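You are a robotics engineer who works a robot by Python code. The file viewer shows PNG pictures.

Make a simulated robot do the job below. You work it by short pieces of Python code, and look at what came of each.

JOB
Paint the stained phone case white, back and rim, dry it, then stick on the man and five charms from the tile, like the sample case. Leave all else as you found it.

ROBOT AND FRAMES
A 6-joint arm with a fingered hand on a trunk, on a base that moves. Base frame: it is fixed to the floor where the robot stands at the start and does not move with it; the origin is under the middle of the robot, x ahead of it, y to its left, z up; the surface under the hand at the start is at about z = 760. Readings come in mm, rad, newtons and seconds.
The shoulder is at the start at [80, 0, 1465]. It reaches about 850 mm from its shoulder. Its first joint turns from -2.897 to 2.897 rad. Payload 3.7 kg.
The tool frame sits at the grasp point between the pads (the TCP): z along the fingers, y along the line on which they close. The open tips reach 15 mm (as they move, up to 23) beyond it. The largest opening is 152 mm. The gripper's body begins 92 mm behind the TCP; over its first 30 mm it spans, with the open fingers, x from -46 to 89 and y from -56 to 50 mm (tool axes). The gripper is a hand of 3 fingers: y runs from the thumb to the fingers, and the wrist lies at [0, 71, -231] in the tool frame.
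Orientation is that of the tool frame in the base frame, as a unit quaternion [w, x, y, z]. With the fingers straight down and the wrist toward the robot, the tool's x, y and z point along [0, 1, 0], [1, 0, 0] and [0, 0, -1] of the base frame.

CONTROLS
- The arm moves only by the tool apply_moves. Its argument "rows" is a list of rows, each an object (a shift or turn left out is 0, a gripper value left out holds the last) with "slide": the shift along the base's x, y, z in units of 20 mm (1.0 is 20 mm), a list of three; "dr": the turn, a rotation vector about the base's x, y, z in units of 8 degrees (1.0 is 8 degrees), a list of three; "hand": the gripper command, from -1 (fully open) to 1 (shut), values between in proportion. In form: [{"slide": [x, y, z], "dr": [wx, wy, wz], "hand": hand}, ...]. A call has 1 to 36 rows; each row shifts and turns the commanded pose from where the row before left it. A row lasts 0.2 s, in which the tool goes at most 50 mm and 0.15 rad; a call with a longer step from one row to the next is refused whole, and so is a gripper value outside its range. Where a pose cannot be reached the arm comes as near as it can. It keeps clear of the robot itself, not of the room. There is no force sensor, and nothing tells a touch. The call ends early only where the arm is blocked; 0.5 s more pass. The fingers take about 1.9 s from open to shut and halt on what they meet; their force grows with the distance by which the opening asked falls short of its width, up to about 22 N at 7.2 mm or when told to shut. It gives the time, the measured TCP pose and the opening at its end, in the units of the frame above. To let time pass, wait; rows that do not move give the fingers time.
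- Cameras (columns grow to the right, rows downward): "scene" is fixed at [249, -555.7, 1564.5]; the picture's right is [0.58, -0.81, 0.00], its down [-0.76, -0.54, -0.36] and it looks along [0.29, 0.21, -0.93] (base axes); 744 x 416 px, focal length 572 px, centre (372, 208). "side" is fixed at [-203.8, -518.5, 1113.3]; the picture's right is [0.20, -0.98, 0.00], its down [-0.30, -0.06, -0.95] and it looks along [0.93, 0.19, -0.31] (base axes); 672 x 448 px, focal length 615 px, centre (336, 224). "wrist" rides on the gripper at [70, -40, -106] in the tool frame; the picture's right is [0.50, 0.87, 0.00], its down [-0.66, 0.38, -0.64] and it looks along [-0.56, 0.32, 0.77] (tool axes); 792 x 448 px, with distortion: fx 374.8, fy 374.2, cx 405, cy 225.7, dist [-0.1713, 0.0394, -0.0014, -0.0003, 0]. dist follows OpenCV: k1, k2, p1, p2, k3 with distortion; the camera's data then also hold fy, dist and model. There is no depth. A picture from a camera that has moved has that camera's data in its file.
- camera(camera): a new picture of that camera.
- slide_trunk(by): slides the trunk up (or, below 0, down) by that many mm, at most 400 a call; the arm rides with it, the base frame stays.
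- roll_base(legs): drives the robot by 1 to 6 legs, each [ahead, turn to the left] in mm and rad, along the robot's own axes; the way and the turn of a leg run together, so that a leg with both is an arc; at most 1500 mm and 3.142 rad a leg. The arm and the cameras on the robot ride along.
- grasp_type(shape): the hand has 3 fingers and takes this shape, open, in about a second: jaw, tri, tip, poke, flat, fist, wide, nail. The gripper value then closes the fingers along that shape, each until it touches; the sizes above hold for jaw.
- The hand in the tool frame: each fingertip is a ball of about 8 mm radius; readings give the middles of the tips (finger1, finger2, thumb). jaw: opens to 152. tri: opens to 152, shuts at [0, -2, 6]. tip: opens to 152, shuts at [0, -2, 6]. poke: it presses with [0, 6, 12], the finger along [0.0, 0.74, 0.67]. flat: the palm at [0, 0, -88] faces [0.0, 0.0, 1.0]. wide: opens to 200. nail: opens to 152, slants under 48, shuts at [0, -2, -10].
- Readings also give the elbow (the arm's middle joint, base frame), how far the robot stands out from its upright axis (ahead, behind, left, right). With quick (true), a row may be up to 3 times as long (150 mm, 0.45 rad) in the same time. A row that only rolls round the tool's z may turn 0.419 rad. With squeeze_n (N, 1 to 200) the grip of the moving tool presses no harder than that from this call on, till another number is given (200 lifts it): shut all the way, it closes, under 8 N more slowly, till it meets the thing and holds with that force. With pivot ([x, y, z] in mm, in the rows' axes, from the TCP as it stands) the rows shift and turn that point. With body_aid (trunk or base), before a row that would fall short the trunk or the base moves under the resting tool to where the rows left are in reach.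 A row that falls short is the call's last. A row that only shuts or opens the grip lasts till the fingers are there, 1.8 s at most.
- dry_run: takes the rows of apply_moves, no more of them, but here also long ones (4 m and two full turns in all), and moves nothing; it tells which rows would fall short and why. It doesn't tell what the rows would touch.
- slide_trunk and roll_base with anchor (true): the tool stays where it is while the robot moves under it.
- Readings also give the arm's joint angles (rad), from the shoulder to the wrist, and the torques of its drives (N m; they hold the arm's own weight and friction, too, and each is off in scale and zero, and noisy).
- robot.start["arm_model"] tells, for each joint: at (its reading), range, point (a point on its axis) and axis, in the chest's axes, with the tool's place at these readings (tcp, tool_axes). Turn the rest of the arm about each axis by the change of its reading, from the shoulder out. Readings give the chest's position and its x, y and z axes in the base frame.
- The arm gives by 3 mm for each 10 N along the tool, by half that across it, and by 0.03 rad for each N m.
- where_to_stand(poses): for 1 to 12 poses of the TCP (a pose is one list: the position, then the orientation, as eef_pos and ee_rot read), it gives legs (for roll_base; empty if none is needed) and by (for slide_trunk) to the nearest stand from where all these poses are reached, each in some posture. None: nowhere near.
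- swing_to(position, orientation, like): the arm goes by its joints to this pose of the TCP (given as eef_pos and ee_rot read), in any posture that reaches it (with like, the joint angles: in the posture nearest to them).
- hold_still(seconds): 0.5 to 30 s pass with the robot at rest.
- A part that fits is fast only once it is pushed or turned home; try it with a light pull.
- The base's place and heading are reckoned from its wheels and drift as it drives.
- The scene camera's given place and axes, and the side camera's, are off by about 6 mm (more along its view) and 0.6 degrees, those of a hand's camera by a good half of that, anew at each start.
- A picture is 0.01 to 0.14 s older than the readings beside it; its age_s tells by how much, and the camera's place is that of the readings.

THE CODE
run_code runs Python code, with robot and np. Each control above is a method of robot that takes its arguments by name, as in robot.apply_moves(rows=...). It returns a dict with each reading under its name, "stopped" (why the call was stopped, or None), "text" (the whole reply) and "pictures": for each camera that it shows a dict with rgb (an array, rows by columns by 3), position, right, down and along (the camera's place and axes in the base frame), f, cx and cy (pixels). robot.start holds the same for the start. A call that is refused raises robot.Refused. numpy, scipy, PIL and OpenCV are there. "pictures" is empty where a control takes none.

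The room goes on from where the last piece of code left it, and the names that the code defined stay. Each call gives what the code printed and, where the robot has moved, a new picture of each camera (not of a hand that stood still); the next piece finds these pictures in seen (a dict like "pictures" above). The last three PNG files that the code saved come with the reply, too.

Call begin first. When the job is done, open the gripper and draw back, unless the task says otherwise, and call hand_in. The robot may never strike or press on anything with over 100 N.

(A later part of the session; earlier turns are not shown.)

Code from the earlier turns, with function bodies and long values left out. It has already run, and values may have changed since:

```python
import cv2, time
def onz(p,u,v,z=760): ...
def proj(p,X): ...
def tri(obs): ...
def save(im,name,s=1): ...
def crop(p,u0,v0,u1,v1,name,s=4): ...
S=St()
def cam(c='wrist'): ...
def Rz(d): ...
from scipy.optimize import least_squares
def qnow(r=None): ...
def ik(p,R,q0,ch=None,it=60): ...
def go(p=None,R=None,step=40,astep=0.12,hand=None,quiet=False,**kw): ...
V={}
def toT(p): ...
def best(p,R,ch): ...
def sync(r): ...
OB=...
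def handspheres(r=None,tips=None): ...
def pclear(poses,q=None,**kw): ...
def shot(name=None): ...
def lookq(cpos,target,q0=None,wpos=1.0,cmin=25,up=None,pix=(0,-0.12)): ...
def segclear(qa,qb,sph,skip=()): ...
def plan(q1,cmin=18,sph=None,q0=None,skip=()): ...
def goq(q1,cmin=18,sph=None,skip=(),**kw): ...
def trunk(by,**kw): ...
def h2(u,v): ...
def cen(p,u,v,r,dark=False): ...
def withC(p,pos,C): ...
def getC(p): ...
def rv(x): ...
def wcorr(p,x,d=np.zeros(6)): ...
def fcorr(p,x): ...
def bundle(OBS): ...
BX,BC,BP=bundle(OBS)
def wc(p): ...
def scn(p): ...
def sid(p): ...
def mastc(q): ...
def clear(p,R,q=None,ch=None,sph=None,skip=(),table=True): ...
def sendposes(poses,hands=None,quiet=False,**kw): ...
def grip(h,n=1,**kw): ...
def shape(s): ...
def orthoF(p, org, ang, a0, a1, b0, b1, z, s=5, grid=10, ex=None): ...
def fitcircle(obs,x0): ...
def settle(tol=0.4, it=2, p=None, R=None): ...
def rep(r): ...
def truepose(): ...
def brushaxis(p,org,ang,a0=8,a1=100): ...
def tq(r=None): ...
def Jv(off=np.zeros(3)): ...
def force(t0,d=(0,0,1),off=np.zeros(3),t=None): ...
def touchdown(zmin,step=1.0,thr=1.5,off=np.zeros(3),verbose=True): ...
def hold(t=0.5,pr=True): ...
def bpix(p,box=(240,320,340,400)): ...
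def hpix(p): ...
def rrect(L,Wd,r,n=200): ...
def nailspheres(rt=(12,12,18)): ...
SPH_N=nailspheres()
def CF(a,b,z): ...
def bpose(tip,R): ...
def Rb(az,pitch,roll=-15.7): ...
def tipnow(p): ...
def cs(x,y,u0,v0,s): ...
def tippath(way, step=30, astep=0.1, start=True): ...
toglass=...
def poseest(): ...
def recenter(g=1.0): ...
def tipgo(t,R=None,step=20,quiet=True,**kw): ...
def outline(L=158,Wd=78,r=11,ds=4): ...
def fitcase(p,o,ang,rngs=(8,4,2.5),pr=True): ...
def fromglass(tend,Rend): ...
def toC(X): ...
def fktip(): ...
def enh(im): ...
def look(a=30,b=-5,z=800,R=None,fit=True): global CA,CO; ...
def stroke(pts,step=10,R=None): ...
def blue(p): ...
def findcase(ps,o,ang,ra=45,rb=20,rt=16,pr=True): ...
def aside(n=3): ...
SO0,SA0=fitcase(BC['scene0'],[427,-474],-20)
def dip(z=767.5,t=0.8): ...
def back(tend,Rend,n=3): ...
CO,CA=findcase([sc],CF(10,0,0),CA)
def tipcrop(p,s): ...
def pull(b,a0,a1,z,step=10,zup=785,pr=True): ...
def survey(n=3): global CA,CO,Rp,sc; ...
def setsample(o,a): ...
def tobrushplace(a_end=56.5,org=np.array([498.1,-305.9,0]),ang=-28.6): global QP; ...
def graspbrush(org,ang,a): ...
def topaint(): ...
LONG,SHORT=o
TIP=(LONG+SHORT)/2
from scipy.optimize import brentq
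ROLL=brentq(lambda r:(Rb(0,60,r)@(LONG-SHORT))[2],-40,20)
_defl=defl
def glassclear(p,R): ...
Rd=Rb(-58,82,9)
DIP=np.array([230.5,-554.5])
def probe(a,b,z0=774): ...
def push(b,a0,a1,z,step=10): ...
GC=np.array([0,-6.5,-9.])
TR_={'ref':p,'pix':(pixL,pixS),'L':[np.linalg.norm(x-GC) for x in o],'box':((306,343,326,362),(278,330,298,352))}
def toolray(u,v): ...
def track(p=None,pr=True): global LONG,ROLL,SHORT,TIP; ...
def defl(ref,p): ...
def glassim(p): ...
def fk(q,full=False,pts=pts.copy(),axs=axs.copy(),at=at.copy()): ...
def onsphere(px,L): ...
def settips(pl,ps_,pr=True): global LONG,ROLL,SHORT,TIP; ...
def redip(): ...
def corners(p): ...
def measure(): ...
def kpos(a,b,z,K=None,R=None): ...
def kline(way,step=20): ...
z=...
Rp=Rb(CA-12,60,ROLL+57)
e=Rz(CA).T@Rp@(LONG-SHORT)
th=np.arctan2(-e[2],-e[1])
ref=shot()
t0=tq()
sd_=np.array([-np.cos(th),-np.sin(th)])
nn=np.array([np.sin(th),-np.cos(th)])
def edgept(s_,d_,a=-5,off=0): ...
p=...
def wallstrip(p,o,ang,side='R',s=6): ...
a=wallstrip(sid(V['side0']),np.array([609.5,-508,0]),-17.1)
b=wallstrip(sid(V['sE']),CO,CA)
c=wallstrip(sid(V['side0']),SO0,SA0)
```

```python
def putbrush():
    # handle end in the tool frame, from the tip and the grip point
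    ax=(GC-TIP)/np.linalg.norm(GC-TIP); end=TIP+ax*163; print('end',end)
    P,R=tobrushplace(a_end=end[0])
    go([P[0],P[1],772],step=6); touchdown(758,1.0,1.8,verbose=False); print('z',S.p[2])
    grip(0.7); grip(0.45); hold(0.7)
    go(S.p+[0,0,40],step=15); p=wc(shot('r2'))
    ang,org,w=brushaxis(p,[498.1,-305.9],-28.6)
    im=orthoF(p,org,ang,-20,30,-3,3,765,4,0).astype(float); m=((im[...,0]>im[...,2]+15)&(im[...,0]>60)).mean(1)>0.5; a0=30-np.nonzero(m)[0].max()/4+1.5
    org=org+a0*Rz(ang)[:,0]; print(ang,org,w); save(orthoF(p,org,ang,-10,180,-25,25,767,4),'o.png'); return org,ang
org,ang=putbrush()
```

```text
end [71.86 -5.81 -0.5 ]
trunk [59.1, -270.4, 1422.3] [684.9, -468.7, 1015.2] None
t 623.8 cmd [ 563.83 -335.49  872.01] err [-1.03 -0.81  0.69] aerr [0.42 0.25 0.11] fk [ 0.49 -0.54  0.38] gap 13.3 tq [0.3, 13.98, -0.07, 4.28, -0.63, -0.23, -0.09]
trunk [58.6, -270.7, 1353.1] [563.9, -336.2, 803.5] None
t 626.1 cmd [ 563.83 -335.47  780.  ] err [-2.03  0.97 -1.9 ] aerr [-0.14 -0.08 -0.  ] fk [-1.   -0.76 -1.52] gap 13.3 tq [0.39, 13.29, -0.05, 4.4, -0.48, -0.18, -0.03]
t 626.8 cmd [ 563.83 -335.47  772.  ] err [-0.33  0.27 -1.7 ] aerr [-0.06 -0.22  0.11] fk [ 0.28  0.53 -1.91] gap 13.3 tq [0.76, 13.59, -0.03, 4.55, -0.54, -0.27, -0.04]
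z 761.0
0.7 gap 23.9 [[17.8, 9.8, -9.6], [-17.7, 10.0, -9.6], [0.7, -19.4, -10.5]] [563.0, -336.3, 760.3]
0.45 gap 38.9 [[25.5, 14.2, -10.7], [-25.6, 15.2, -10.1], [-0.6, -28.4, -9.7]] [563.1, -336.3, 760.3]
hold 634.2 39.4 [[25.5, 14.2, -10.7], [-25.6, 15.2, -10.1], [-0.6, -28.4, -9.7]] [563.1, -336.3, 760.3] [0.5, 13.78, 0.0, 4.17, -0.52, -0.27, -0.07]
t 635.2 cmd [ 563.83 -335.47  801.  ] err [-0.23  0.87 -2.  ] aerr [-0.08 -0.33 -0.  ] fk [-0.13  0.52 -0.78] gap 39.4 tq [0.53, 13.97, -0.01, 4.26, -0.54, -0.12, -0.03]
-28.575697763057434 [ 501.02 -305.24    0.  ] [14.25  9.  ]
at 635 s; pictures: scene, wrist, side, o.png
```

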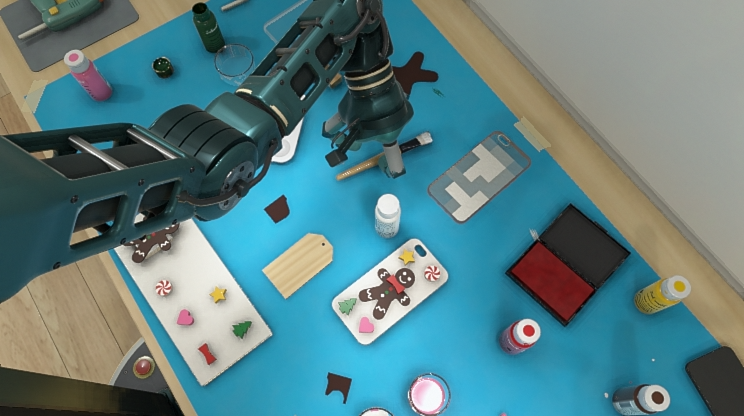

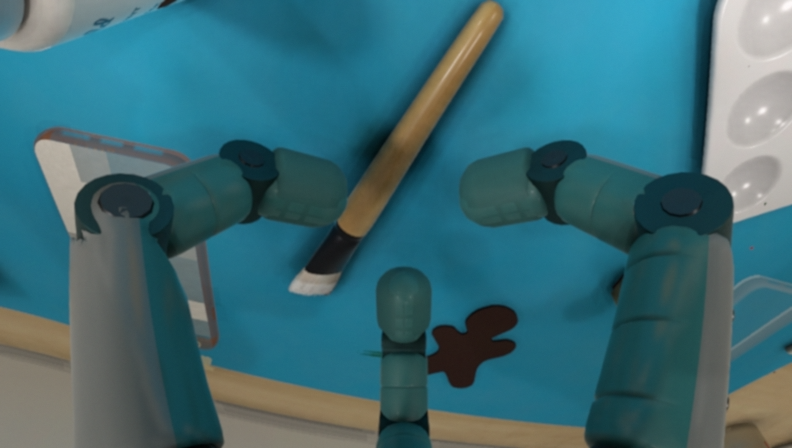

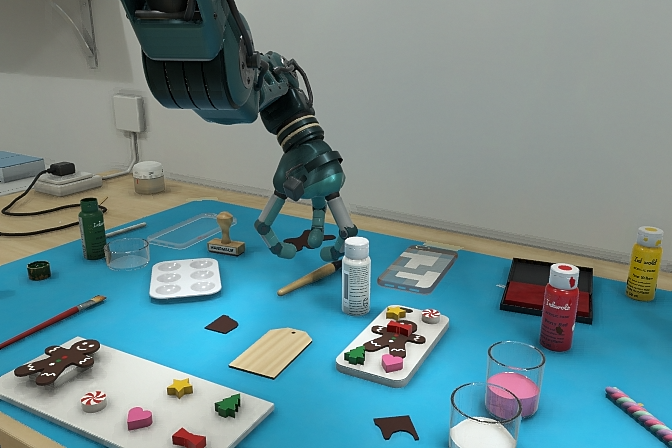

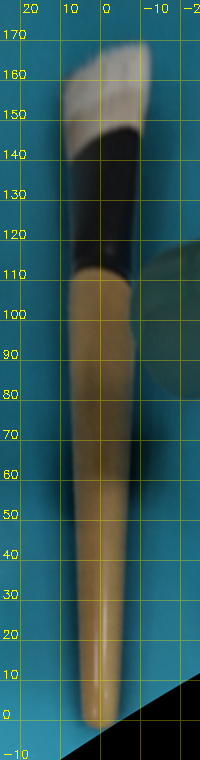

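```python
p=graspbrush(org,ang,68)
go(S.p+[0,0,30],step=12); p=shot(); save(p,'a.png',2); s=cam('scene'); crop(s,380,105,460,170,'c.png',10)
```

```text
t 635.9 cmd [ 563.61 -332.49  785.  ] err [-0.91  1.79 -3.2 ] aerr [-0.17 -0.19  0.09] fk [-0.49  0.85 -1.27] gap 39.4 tq [0.84, 12.93, -0.02, 4.34, -0.51, -0.16, -0.02]
recenter [-0.7   1.22 -2.71]
t 636.9 cmd [ 563.61 -332.49  764.  ] err [-0.41 -0.91  1.4 ] aerr [-0.17 -0.19 -0.02] fk [-0.28 -0.67  0.6 ] gap 39.4 tq [0.53, 13.11, -0.05, 4.44, -0.58, -0.36, -0.11]
z 756.0 [563.3, -332.5, 757.8]
1.0 gap 30.9 [[19.3, 11.3, -10.2], [-20.1, 11.1, -10.1], [-0.5, -21.7, -10.1]] [563.6, -332.5, 757.6]
hold 641.5 19.8 [[14.7, 9.3, -10.7], [-14.8, 8.6, -9.6], [0.3, -19.1, -9.8]] [563.6, -333.0, 758.0] [0.49, 11.32, -0.01, 3.39, -0.21, -0.08, -0.08]
hold 642.0 18.7 [[13.2, 8.2, -10.7], [-12.9, 8.3, -11.1], [0.0, -19.4, -11.3]] [564.9, -331.7, 757.2] [0.49, 12.76, -0.09, 3.22, -0.23, -0.05, -0.05]
t 643.4 cmd [ 563.61 -332.49  764.  ] err [ 0.99 -0.31  0.5 ] aerr [-0.03 -0.11 -0.14] fk [0.39 0.39 0.93] gap 17.5 tq [0.26, 14.07, -0.03, 3.95, -0.48, -0.21, -0.02]
1.0 gap 15.5 [[10.0, 6.1, -11.4], [-10.5, 6.0, -11.7], [-0.5, -19.4, -9.6]] [563.8, -332.6, 764.7]
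hold 645.6 15.5 [[10.0, 6.1, -11.4], [-10.5, 6.0, -11.7], [-0.5, -19.4, -9.6]] [564.2, -332.6, 764.9] [0.53, 13.97, -0.06, 4.26, -0.54, -0.28, -0.06]
t 646.8 cmd [ 563.61 -332.49  794.  ] err [-0.01  0.79  1.2 ] aerr [-0.03 -0.11 -0.14] fk [-0.72  0.09  1.26] gap 15.5 tq [0.86, 14.01, -0.04, 4.24, -0.57, -0.19, -0.08]
at 647 s; pictures: scene, wrist, side, a.png, c.png
```

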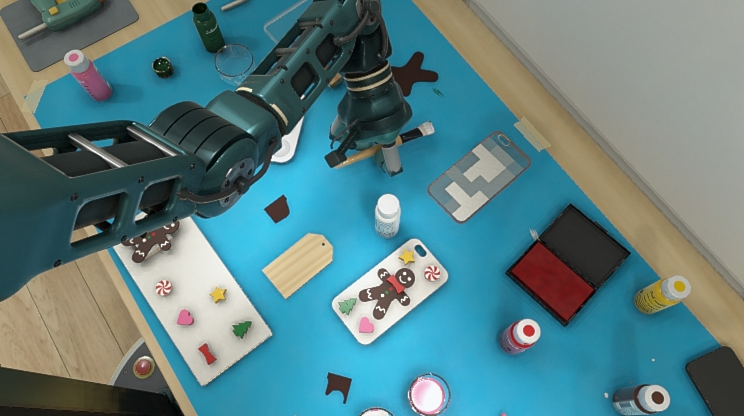

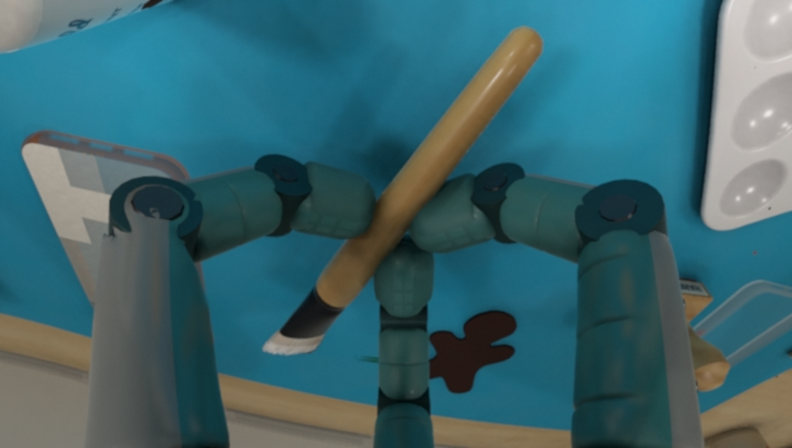

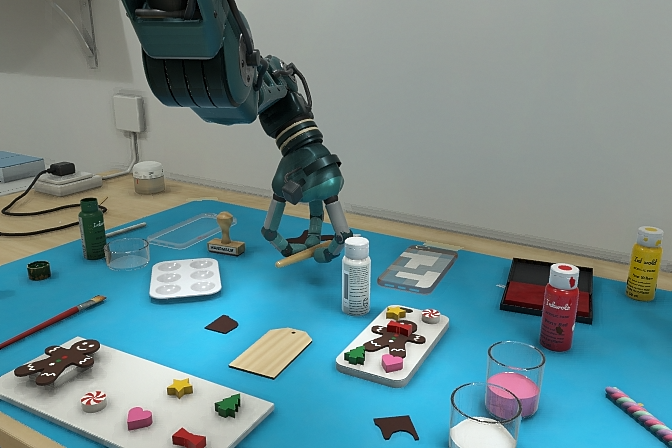

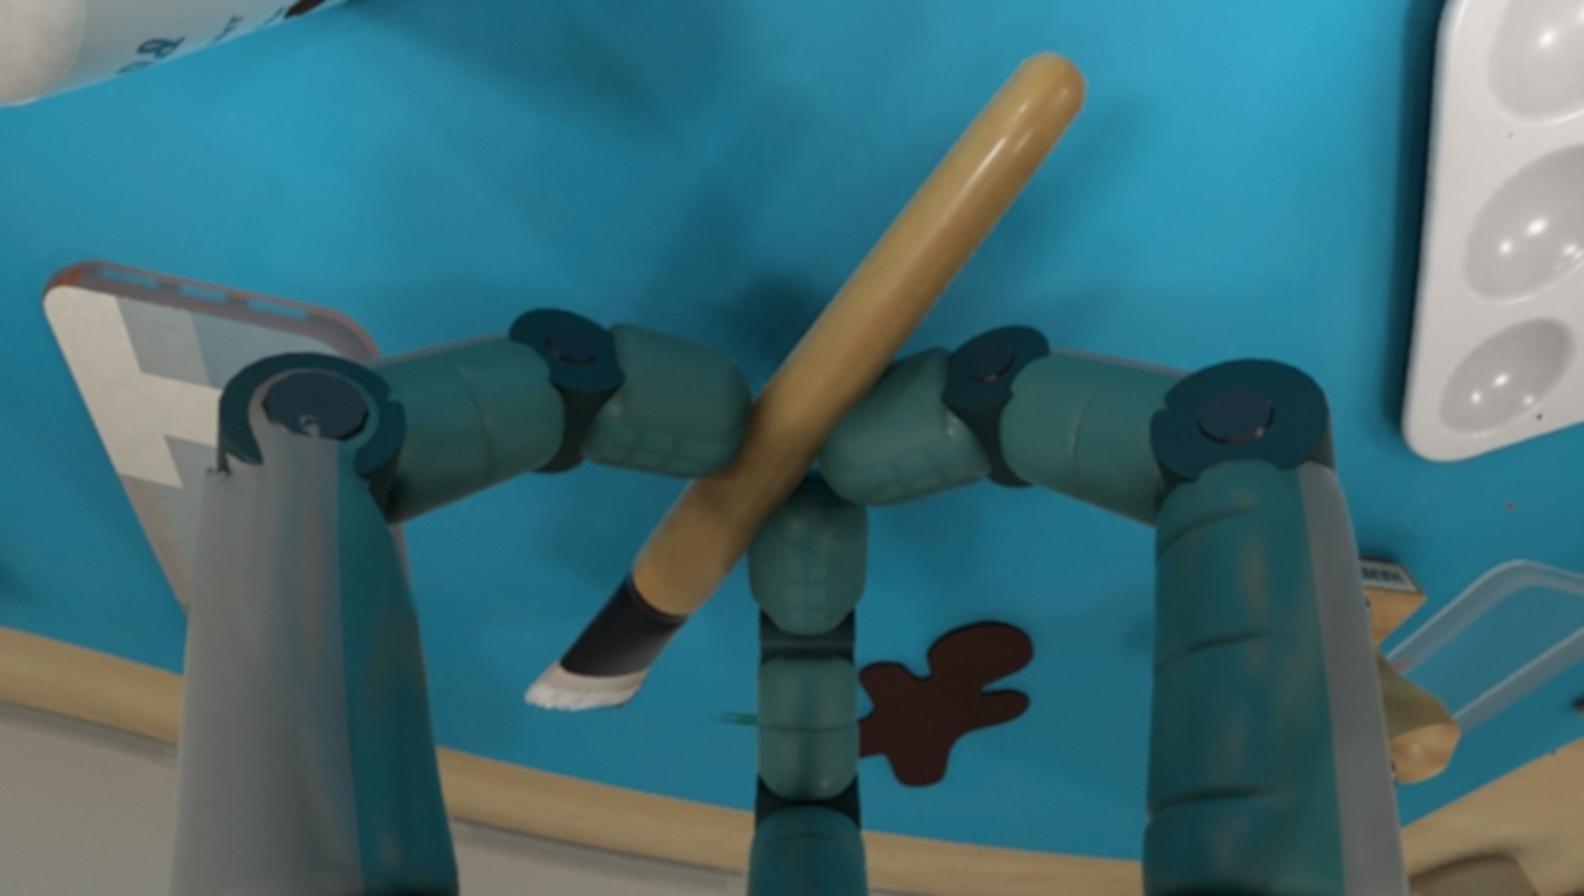

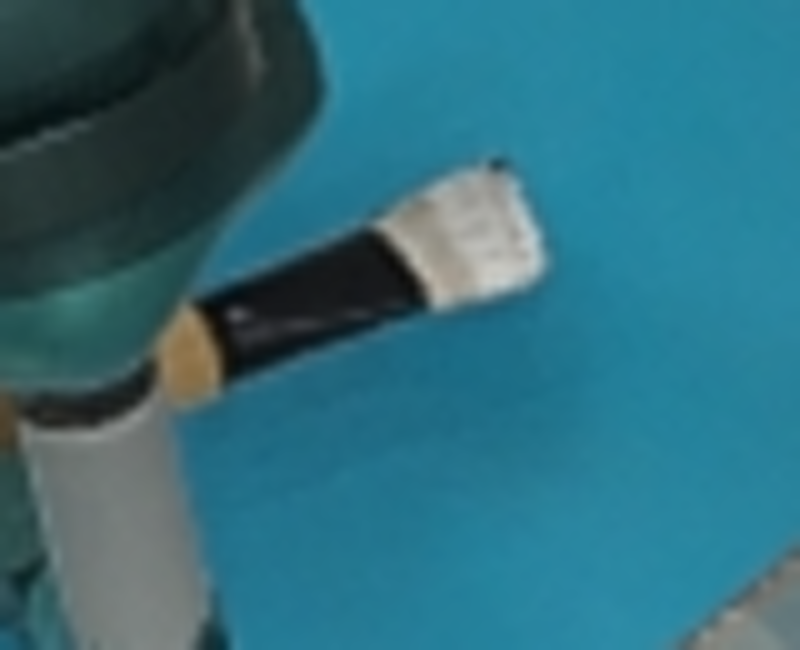

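```python
LONG=np.array([-100,4,-2.]); SHORT=np.array([-91,-18,-18.]); TIP=(LONG+SHORT)/2
topaint(); aside(2); hold(0.5)
p=shot(); s=cam('side'); save(tipcrop(p,s),'a.png'); print(corners(p)[0])
```

```text
t 647.4 cmd [ 563.61 -332.49  800.  ] err [ 0.89 -0.41  0.8 ] aerr [-0.06 -0.22 -0.14] fk [-1.29 -0.12  1.16] gap 15.5 tq [0.85, 13.27, -0.08, 4.44, -0.58, -0.24, -0.1]
trunk [58.9, -269.6, 1421.8] [563.3, -333.2, 868.7] None
t 654.9 cmd [ 685.27 -468.78 1014.71] err [-1.67  1.18  1.39] aerr [0.02 0.06 0.28] fk [1.29 1.51 1.26] gap 15.6 tq [0.24, 12.22, -0.07, 5.49, 0.53, 0.77, -0.24]
trunk [57.0, -270.2, 1325.6] [685.9, -468.2, 916.3] None
hold 659.8 15.6 [[9.3, 5.0, -11.9], [-9.3, 5.0, -11.9], [-0.5, -19.4, -9.6]] [471.6, -570.6, 916.2] [0.41, 6.48, -0.02, 5.28, 0.85, 0.47, -0.19]
[array([353.98, 338.8 ]), array([260.85, 350.35])]
at 660 s; pictures: scene, wrist, side, a.png
```

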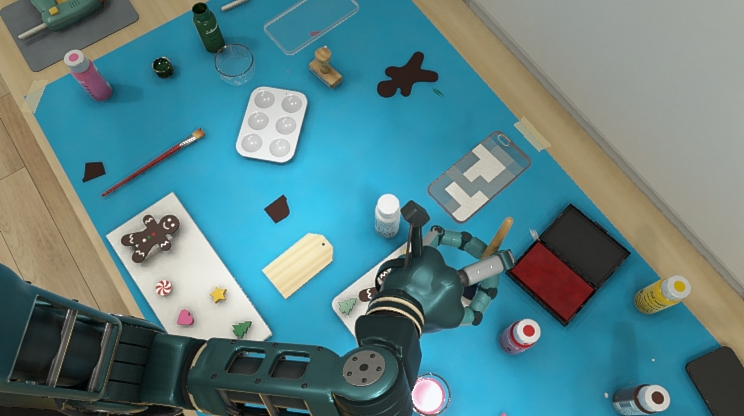

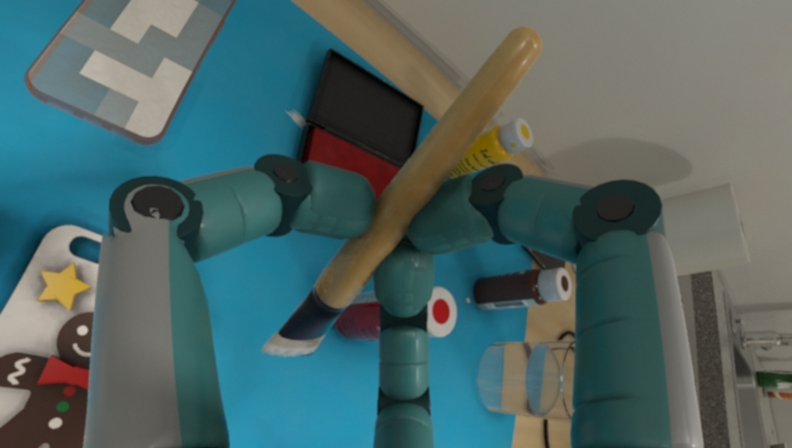

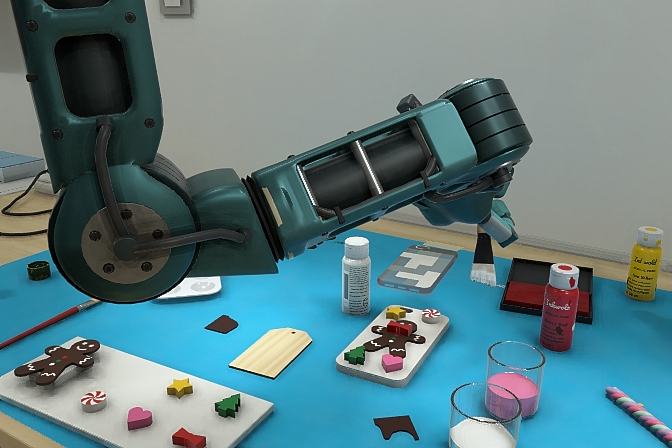

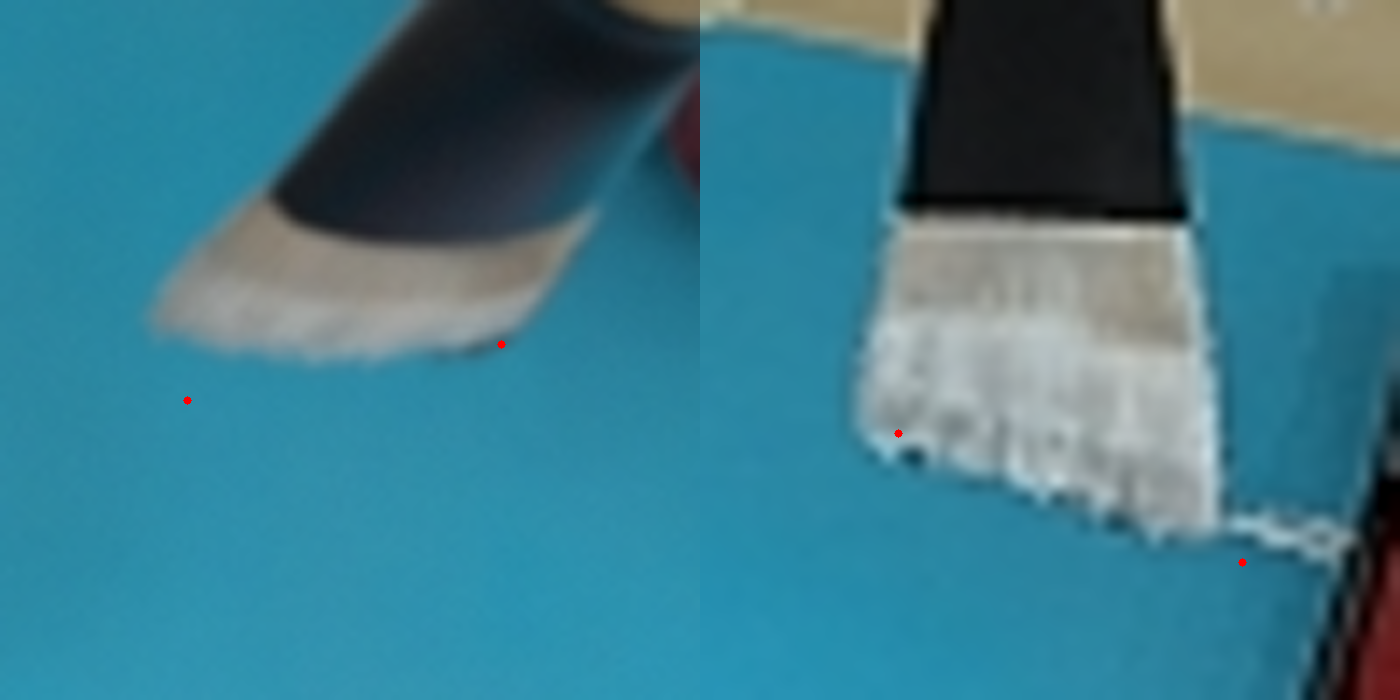

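```python
uv=proj(sid(s),tipnow(p))[0].astype(int); o=[]
for n,a,b in [('long',cs(505,350,240,305,7),cs(1218-700,540,uv[0]-25,uv[1]-35,14)),('short',cs(148,325,240,305,7),cs(862-700,440,uv[0]-25,uv[1]-35,14))]:
    X,e=tri([(wc(p),*a),(sid(s),*b)]); print(n,e,p['TR'].T@(X-p['Tp'])); o.append(p['TR'].T@(X-p['Tp']))
TR_['L']=[np.linalg.norm(x-GC) for x in o]; print(TR_['L'])
def corners(p):
    F=cv2.resize(blue(p)[300:410,235:355],None,fx=4,fy=4,interpolation=cv2.INTER_CUBIC); F=cv2.GaussianBlur(F,(0,0),2)
    m=(F<0.33).astype(np.uint8); m[:,380:]=0; n,lab=cv2.connectedComponents(m)
    seed=(proj(wc(p),p['Tp']+p['TR']@(TIP+[8,0,0]))[0]-[235,300])*4
    m=lab==lab[int(seed[1]),int(seed[0])]; y,x=np.nonzero(m); o=[]
    for d in ([0.5,1],[-1,0.25]):
        sc_=x*d[0]+y*d[1]; k=sc_>sc_.max()-1.5; o.append(np.array([(x[k].mean()+.5)/4-.5+235,(y[k].mean()+.5)/4-.5+300]))
    return o,m
def settips(pl,ps_,pr=True):
    global LONG,SHORT,TIP,ROLL
    LONG,SHORT=onsphere(pl,TR_['L'][0]),onsphere(ps_,TR_['L'][1]); TIP=(LONG+SHORT)/2
    ROLL=brentq(lambda r:(Rb(0,78,r)@(LONG-SHORT))[2],-70,25)
    if pr: print('tips',LONG,SHORT,'w',round(np.linalg.norm(LONG-SHORT),1),'roll78',round(ROLL,1))
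LONG,SHORT=o; TIP=(LONG+SHORT)/2
measure()
def slope(R,side=-1):
    e=Rz(CA).T@R@(LONG-SHORT); return np.degrees(np.arctan2(-e[2],-e[1]))
for pi_ in (72,80):
    r_=brentq(lambda r:slope(Rb(CA,pi_,r))-24,-50,40); R=Rb(CA,pi_,r_); o=[]
    for a in (-60,0,60):
        pp=CF(a,-45,766)-R@LONG; q,er=ik(pp,R,[0.2,0.3,1.2,1.0,-1.1,0.4]); o.append(None if er>1e-3 else clear(pp,R,q,sph=SPH_N)[:2])
    print(pi_,r_,o)
print(glassclear(*bpose([*DIP,772.3],Rd)),(Rd@(LONG-TIP))[2])
```

```text
long [1.2570609439227527, 0.6008279057436334] [-98.16   3.29  -3.78]
short [0.9705157139888722, 0.412340183554992] [-90.89 -22.13 -14.  ]
[np.float64(98.78249940937444), np.float64(92.36165428242154)]
tips [-98.06   3.66  -2.74] [-90.99 -21.7  -13.45] w 28.4 roll78 -20.5
gap 15.6 [[9.3, 5.0, -11.9], [-9.3, 5.0, -11.9], [-0.5, -19.4, -9.6]]
72 2.6406478895362238 [(21.2, 'white'), (43.1, 'red'), (36.6, 'red')]
80 5.010060660451106 [(16.6, 'white'), (33.2, 'red'), (14.0, 'red')]
[np.float64(7.712963936742085), np.float64(12.137511953883564)] -6.16416607246901
at 660 s; pictures: none, as the robot has not moved
```

```python
tipgo(*toglass[2],step=30); redip(); tipgo(*toglass[1],step=30); measure()
r_=brentq(lambda r:slope(Rb(CA,76,r))-24,-50,40); Rp=Rb(CA,76,r_)
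KP=LONG+(SHORT-LONG)*0.35
def kprobe(a,b,z0=773,fmin=1.2):
    global ref,t0
    kline([(a,b,z0+3)],30); ref=shot(); t0=tq()
    for z in np.arange(z0,760,-1.0):
        kline([(a,b,z)]); p=shot(); d=defl(ref,p); f=force(t0,off=TIP)
        if f>fmin or np.linalg.norm(d)>3: break
    print('probe',z,d,round(f,2)); return z+max(f,np.linalg.norm(d)/2)/1.2
def defl(ref,p): return _defl(ref,p,(283,326,320,350))
back(kpos(-25,-39,790),Rp,2); recenter(0.6)
zc=kprobe(-25,-39)
for k in range(5):
    bb=-39+1.2*k
    kline([(-28,bb,775),(-25,bb,zc-2.4),(55,bb+1,zc-2.6)],24); p=shot(); print(k,defl(ref,p),tq()-t0)
    kline([(55,bb,778)],30)
save(p,'a.png',2)
kline([(55,-42,786)]); tipgo(CF(0,-75,815),Rb(CA,62,-15)); V['sF']=cam('side')
save(np.hstack([V[k]['rgb'][230:310,365:480] for k in ('sE','sF')]),'s.png',7)
```

```text
recenter [ 0.82  1.02 -0.61]
tips [-98.06   3.95  -3.25] [-91.01 -21.51 -13.73] w 28.4 roll78 -20.3
gap 15.6 [[8.5, 4.9, -12.5], [-9.3, 5.0, -11.9], [-0.5, -19.4, -9.6]]
recenter [-1.05 -0.25  1.17]
probe 768.0 [0.5  2.25] 2.34
0 [-0.75  7.5 ] [ 0.36  3.02 -0.62 -0.13 -0.31 -0.02]
1 [0.75 1.75] [ 0.4   2.91 -0.48 -0.12 -0.31 -0.02]
2 [0.25 3.5 ] [-0.13  3.49 -0.95 -0.03 -0.27 -0.08]
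3 [ 1.   -0.75] [-0.16  3.67 -0.75  0.   -0.21 -0.07]
4 [0.25 2.25] [ 0.32  2.99 -0.52 -0.12 -0.29 -0.02]
at 694 s; pictures: scene, wrist, side, a.png, s.png
```

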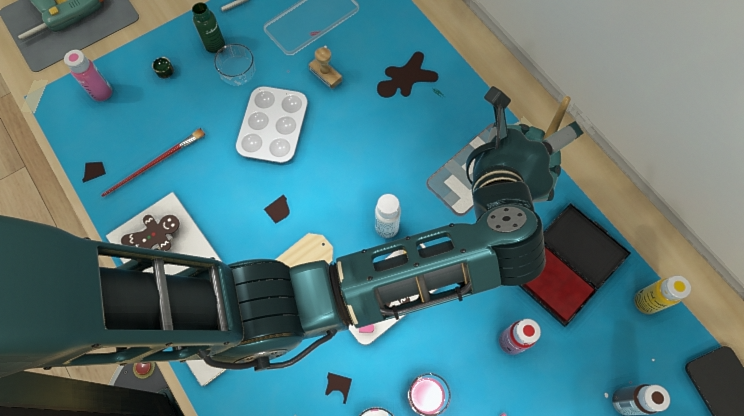

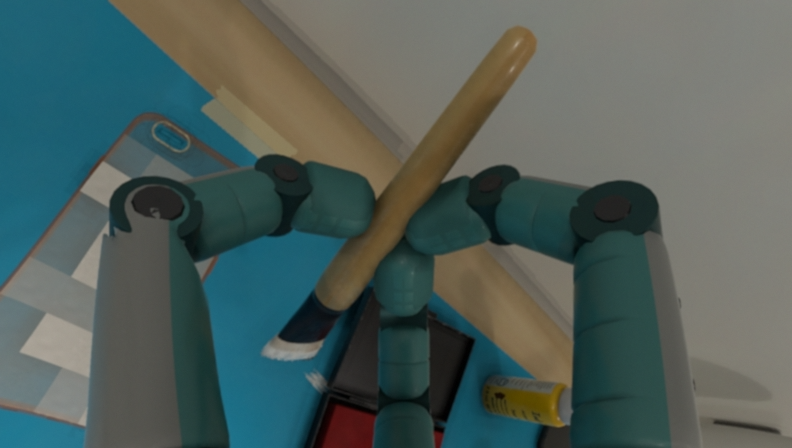

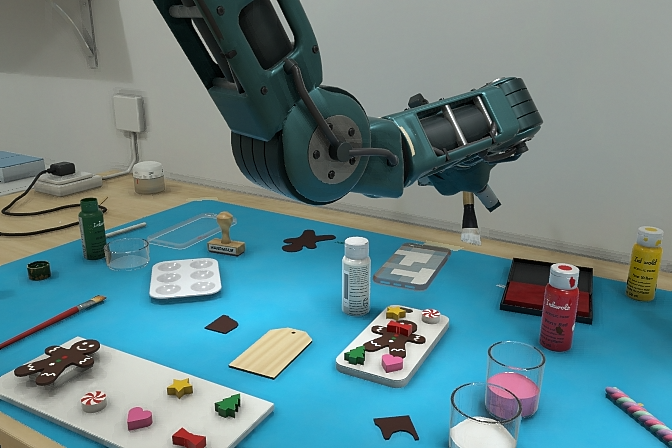

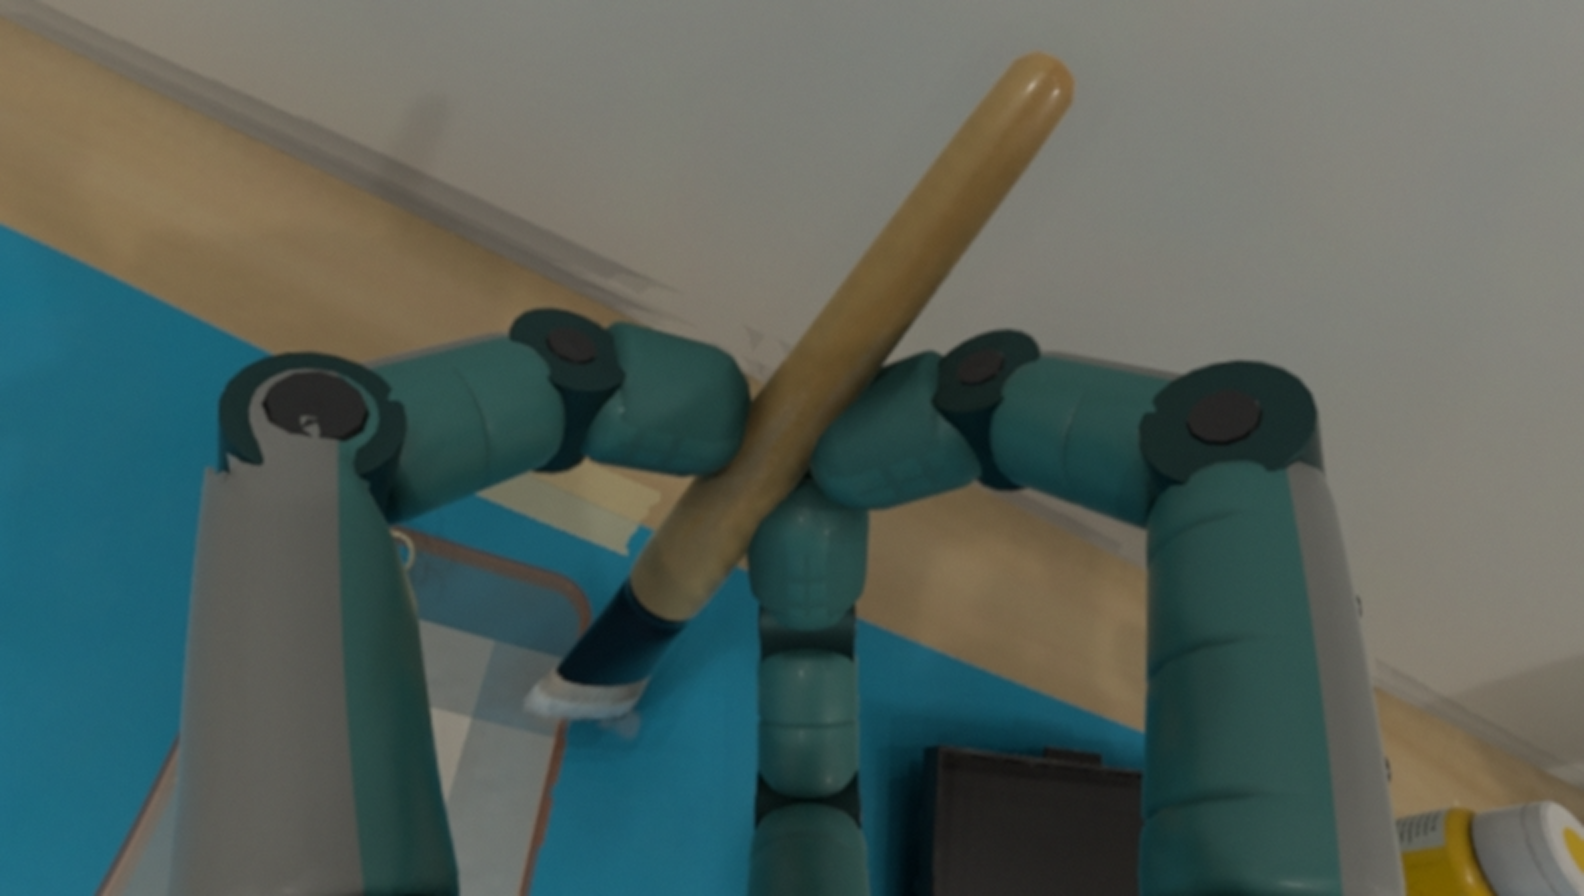

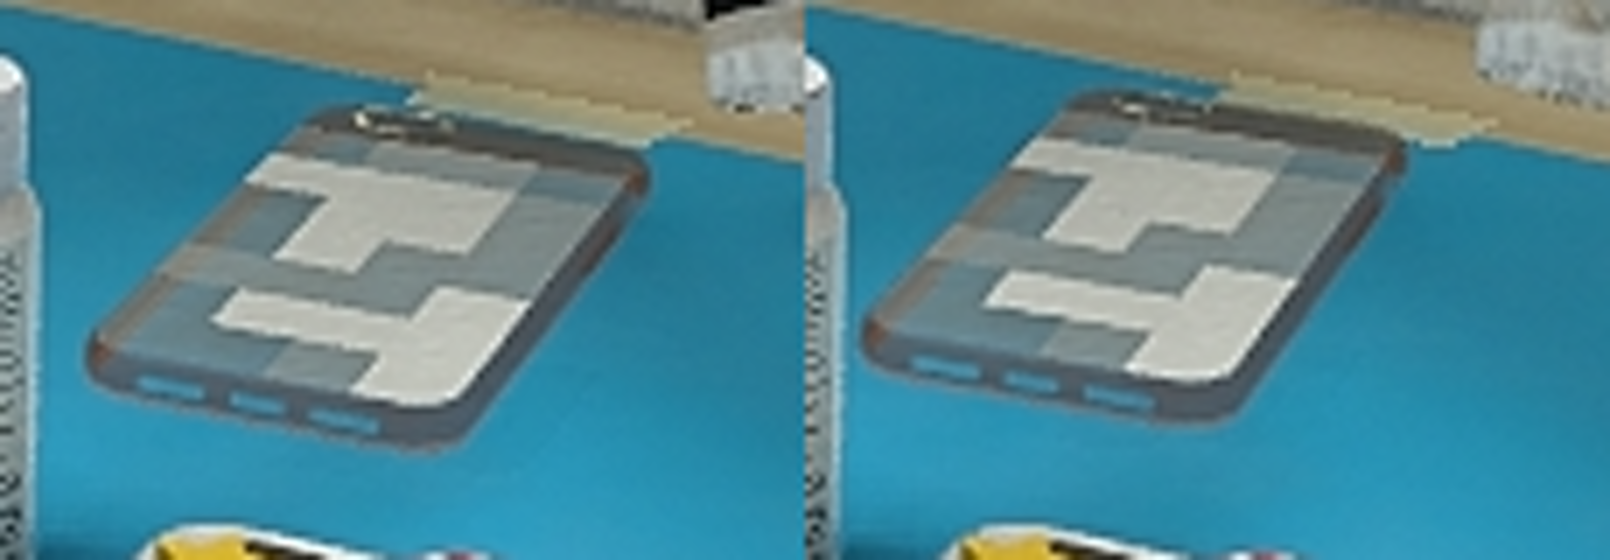

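```python
import inspect
o=survey(3)
print(CO,CA)
```

```text
case [ 638.56 -472.73    0.  ] -12.5 moved [ 7.23 10.96  0.  ] 1.4
[ 638.56 -472.73    0.  ] -12.546519344575904
at 697 s; pictures: scene, wrist, side
```

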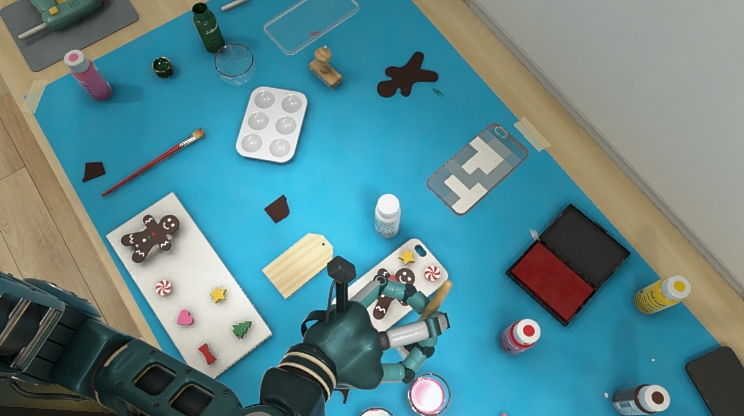

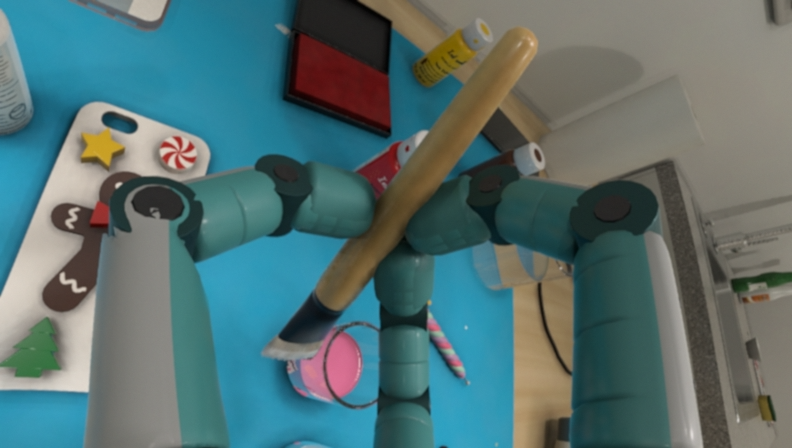

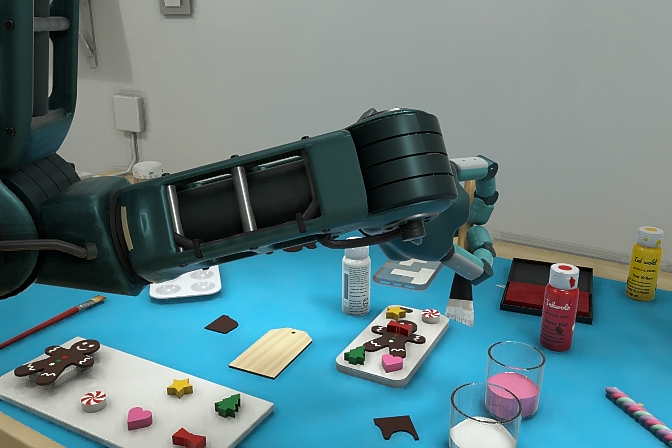

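```python
save(o,'o.png')
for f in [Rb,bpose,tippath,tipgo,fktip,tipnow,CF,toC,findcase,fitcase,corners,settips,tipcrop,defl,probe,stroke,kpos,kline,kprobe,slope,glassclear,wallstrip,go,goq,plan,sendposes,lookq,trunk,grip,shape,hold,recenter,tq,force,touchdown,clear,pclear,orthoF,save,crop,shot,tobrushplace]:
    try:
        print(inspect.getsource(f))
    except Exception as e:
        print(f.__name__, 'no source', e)
print(OB)
print(toglass)
```

```text
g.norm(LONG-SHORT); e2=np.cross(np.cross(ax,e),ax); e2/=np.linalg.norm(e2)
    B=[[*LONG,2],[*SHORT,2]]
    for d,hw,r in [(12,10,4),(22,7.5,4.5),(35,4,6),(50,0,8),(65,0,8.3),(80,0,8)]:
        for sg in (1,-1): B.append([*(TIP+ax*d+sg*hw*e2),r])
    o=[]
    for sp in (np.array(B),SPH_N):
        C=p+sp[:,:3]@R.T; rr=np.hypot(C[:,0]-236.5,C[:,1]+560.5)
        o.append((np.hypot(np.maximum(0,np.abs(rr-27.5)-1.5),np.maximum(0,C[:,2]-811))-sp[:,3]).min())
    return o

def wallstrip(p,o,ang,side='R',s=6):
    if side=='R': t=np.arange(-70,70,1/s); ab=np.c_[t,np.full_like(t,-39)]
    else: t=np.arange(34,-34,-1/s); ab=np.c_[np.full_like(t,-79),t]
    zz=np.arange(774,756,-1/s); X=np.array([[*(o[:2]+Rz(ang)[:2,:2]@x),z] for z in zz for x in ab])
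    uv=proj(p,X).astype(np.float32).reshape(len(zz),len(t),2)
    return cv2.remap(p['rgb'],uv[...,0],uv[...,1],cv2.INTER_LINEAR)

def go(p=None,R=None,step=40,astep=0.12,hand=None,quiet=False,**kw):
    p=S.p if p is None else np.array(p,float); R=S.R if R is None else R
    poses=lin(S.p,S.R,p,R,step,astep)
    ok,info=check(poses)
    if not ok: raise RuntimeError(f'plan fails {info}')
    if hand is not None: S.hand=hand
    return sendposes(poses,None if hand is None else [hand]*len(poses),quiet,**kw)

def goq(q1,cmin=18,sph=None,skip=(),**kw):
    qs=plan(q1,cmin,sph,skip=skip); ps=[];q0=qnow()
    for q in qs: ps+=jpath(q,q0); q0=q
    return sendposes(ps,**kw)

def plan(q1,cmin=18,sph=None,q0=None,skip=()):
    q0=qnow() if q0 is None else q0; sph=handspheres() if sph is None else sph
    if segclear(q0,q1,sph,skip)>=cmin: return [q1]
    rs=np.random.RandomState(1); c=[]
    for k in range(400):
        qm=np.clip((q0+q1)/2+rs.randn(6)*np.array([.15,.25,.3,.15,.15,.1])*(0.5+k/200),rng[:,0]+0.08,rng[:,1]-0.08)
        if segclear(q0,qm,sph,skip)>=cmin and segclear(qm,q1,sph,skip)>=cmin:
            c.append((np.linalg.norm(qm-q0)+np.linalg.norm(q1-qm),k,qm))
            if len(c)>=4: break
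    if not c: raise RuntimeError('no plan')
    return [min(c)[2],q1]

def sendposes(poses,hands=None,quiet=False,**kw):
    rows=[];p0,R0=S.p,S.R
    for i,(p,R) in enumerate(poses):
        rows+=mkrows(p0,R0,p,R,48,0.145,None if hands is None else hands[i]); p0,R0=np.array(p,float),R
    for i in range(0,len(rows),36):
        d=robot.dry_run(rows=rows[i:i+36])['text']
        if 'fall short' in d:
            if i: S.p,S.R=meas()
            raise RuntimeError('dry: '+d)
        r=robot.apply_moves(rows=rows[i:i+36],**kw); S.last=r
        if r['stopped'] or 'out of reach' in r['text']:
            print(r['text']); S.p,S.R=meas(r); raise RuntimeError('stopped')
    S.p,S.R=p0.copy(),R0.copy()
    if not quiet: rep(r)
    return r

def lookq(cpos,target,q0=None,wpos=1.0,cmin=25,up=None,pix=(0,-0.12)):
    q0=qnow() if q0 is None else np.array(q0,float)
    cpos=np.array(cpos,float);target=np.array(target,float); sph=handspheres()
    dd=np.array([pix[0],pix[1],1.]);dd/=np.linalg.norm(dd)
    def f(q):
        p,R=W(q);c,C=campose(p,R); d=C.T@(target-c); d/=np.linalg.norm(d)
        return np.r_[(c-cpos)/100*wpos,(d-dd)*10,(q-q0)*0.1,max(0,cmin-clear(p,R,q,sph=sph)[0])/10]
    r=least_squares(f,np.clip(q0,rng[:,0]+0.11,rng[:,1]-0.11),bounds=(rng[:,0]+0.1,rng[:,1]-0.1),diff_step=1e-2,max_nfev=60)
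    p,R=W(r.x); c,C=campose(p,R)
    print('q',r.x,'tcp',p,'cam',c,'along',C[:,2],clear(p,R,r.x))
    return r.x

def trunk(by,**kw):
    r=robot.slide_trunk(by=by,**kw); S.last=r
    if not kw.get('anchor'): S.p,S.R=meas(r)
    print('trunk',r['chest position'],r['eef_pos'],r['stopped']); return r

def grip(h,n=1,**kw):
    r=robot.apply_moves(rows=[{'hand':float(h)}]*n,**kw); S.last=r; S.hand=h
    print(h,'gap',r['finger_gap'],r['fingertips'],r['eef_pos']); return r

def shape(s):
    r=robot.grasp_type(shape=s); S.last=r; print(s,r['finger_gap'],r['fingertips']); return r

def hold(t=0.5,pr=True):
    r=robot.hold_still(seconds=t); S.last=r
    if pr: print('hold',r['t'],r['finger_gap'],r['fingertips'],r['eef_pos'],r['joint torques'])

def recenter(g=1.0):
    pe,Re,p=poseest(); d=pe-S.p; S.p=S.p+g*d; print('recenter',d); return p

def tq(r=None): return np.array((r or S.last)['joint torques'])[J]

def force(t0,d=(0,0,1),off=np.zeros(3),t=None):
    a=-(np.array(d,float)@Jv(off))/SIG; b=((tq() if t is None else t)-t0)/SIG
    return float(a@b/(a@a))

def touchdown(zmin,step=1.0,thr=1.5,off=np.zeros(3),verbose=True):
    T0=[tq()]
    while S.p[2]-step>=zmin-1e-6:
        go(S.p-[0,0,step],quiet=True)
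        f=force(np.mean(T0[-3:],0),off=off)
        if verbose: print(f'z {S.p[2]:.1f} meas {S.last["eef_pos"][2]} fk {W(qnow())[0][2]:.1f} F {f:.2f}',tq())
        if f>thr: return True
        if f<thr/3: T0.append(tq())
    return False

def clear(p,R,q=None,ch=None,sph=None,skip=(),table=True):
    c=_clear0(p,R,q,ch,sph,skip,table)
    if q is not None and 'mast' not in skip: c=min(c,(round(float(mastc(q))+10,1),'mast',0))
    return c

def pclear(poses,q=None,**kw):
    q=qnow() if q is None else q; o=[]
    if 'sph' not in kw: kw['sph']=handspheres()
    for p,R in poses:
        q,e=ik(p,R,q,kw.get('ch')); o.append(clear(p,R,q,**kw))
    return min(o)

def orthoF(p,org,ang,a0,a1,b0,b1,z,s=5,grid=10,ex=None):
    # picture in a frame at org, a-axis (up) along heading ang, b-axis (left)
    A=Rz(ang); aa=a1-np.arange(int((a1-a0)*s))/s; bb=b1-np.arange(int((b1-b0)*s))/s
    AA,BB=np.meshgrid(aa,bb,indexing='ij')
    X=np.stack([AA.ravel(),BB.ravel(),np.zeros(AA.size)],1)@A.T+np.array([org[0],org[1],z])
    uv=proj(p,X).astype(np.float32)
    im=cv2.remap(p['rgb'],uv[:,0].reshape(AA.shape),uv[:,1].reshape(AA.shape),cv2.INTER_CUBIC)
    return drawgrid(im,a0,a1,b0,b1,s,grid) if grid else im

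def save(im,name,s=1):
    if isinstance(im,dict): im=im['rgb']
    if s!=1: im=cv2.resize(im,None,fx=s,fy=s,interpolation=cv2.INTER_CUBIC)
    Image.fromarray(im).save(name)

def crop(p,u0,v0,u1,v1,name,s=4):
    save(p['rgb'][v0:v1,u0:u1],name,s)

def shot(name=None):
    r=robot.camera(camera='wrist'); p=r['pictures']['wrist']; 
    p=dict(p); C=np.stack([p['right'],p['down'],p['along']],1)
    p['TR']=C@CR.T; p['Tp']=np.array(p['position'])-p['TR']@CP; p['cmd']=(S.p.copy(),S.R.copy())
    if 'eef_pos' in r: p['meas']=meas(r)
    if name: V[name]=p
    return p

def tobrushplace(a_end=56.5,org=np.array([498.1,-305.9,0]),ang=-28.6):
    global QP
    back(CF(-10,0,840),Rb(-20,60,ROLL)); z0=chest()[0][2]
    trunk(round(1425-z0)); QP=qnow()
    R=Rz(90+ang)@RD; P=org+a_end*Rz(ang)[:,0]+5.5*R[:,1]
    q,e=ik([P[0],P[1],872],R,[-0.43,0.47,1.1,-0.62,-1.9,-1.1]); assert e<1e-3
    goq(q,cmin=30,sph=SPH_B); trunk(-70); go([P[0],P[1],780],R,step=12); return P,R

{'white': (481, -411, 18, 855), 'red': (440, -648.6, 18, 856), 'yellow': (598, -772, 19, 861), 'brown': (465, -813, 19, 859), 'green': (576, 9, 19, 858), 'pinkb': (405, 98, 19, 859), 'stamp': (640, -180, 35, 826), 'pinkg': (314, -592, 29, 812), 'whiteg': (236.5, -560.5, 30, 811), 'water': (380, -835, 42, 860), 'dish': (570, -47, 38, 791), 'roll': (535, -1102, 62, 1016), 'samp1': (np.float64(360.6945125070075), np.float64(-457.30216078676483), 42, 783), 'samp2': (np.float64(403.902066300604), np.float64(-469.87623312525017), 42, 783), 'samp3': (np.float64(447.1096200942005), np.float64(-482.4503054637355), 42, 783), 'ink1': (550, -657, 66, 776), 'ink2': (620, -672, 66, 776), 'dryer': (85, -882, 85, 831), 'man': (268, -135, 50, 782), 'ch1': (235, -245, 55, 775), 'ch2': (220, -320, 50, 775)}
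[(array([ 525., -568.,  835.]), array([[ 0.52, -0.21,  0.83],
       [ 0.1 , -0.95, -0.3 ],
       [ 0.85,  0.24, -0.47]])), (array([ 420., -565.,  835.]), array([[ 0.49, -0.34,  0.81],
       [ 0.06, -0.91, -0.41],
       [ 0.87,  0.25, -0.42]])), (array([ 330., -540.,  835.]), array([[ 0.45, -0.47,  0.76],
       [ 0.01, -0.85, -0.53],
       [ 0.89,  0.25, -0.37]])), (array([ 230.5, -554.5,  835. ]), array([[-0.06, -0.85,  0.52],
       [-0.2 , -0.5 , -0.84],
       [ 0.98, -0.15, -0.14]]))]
at 697 s; pictures: o.png
```

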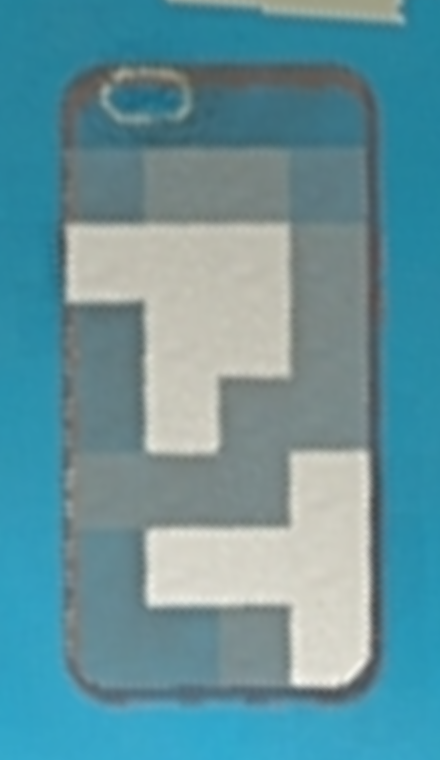

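```python
redip(); tipgo(*toglass[1],step=30); p=measure(); save(p,'w.png')
def Rpar(ang,pitch):
    # tip edge level and perpendicular to heading ang
    e=LONG-SHORT
    f=lambda x:[(Rb(x[0],pitch,x[1])@e)[2],(Rb(x[0],pitch,x[1])@e)@Rz(ang)[:,0]]
    x=least_squares(f,[ang,ROLL]).x; return Rb(x[0],pitch,x[1]),x
for pitch in (60,70,78,85,90):
    R,x=Rpar(CA,pitch); 
    for a in (88,0,-88):
        P,_=bpose(CF(a,0,763.5),R); q,e=ik(P,R,qnow()); print(pitch,x,a,round(e,3),q,clear(P,R,q,sph=SPH_N))
```

```text
recenter [ 1.5  -0.71 -0.93]
tips [-98.12   4.37  -5.38] [-90.95 -21.49 -14.86] w 28.5 roll78 -19.8
gap 14.6 [[9.3, 5.0, -13.1], [-8.7, 5.5, -13.1], [-0.5, -19.4, -9.6]]
60 [-35.17 -27.26] 88 0.0 [-0.06  0.7   0.58  0.73 -0.6   0.61] (29.0, 'wall', 2)
60 [-35.17 -27.26] 0 0.0 [-0.05  0.31  1.27  0.54 -0.86  0.86] (55.5, 'table', 18)
60 [-35.17 -27.26] -88 0.0 [-0.02  0.04  1.64  0.52 -0.95  0.9 ] (-1.3, 'white', 24)
70 [-33.31 -22.88] 88 0.0 [-0.06  0.54  0.78  0.93 -0.51  0.39] (49.6, 'wall', 2)
70 [-33.31 -22.88] 0 0.0 [-0.04  0.2   1.33  0.72 -0.66  0.64] (28.7, 'white', 34)
70 [-33.31 -22.88] -88 0.0 [-0.01 -0.06  1.65  0.7  -0.73  0.67] (-19.2, 'white', 24)
78 [-32.46 -19.8 ] 88 0.0 [-0.05  0.47  0.79  1.32 -0.43 -0.03] (13.9, 'white', 34)
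78 [-32.46 -19.8 ] 0 0.0 [-0.03  0.14  1.31  1.   -0.52  0.32] (2.2, 'white', 34)
78 [-32.46 -19.8 ] -88 0.0 [ 0.01 -0.12  1.61  0.98 -0.57  0.34] (-31.5, 'white', 24)
85 [-32.08 -17.26] 88 0.0 [-0.05  0.45  0.72  1.82 -0.43 -0.57] (-18.6, 'white', 34)
85 [-32.08 -17.26] 0 0.0 [-0.02  0.11  1.24  1.43 -0.45 -0.14] (-16.1, 'white', 34)
85 [-32.08 -17.26] -88 0.0 [ 0.02 -0.16  1.54  1.38 -0.49 -0.1 ] (-40.2, 'white', 24)
90 [-32.   -15.49] 88 0.0 [-0.05  0.46  0.61  2.17 -0.52 -0.95] (-41.8, 'white', 34)
90 [-32.   -15.49] 0 0.0 [-0.02  0.1   1.17  1.79 -0.46 -0.54] (-29.1, 'white', 25)
90 [-32.   -15.49] -88 0.0 [ 0.03 -0.17  1.46  1.72 -0.5  -0.47] (-40.9, 'white', 24)
at 708 s; pictures: scene, wrist, side, w.png
```

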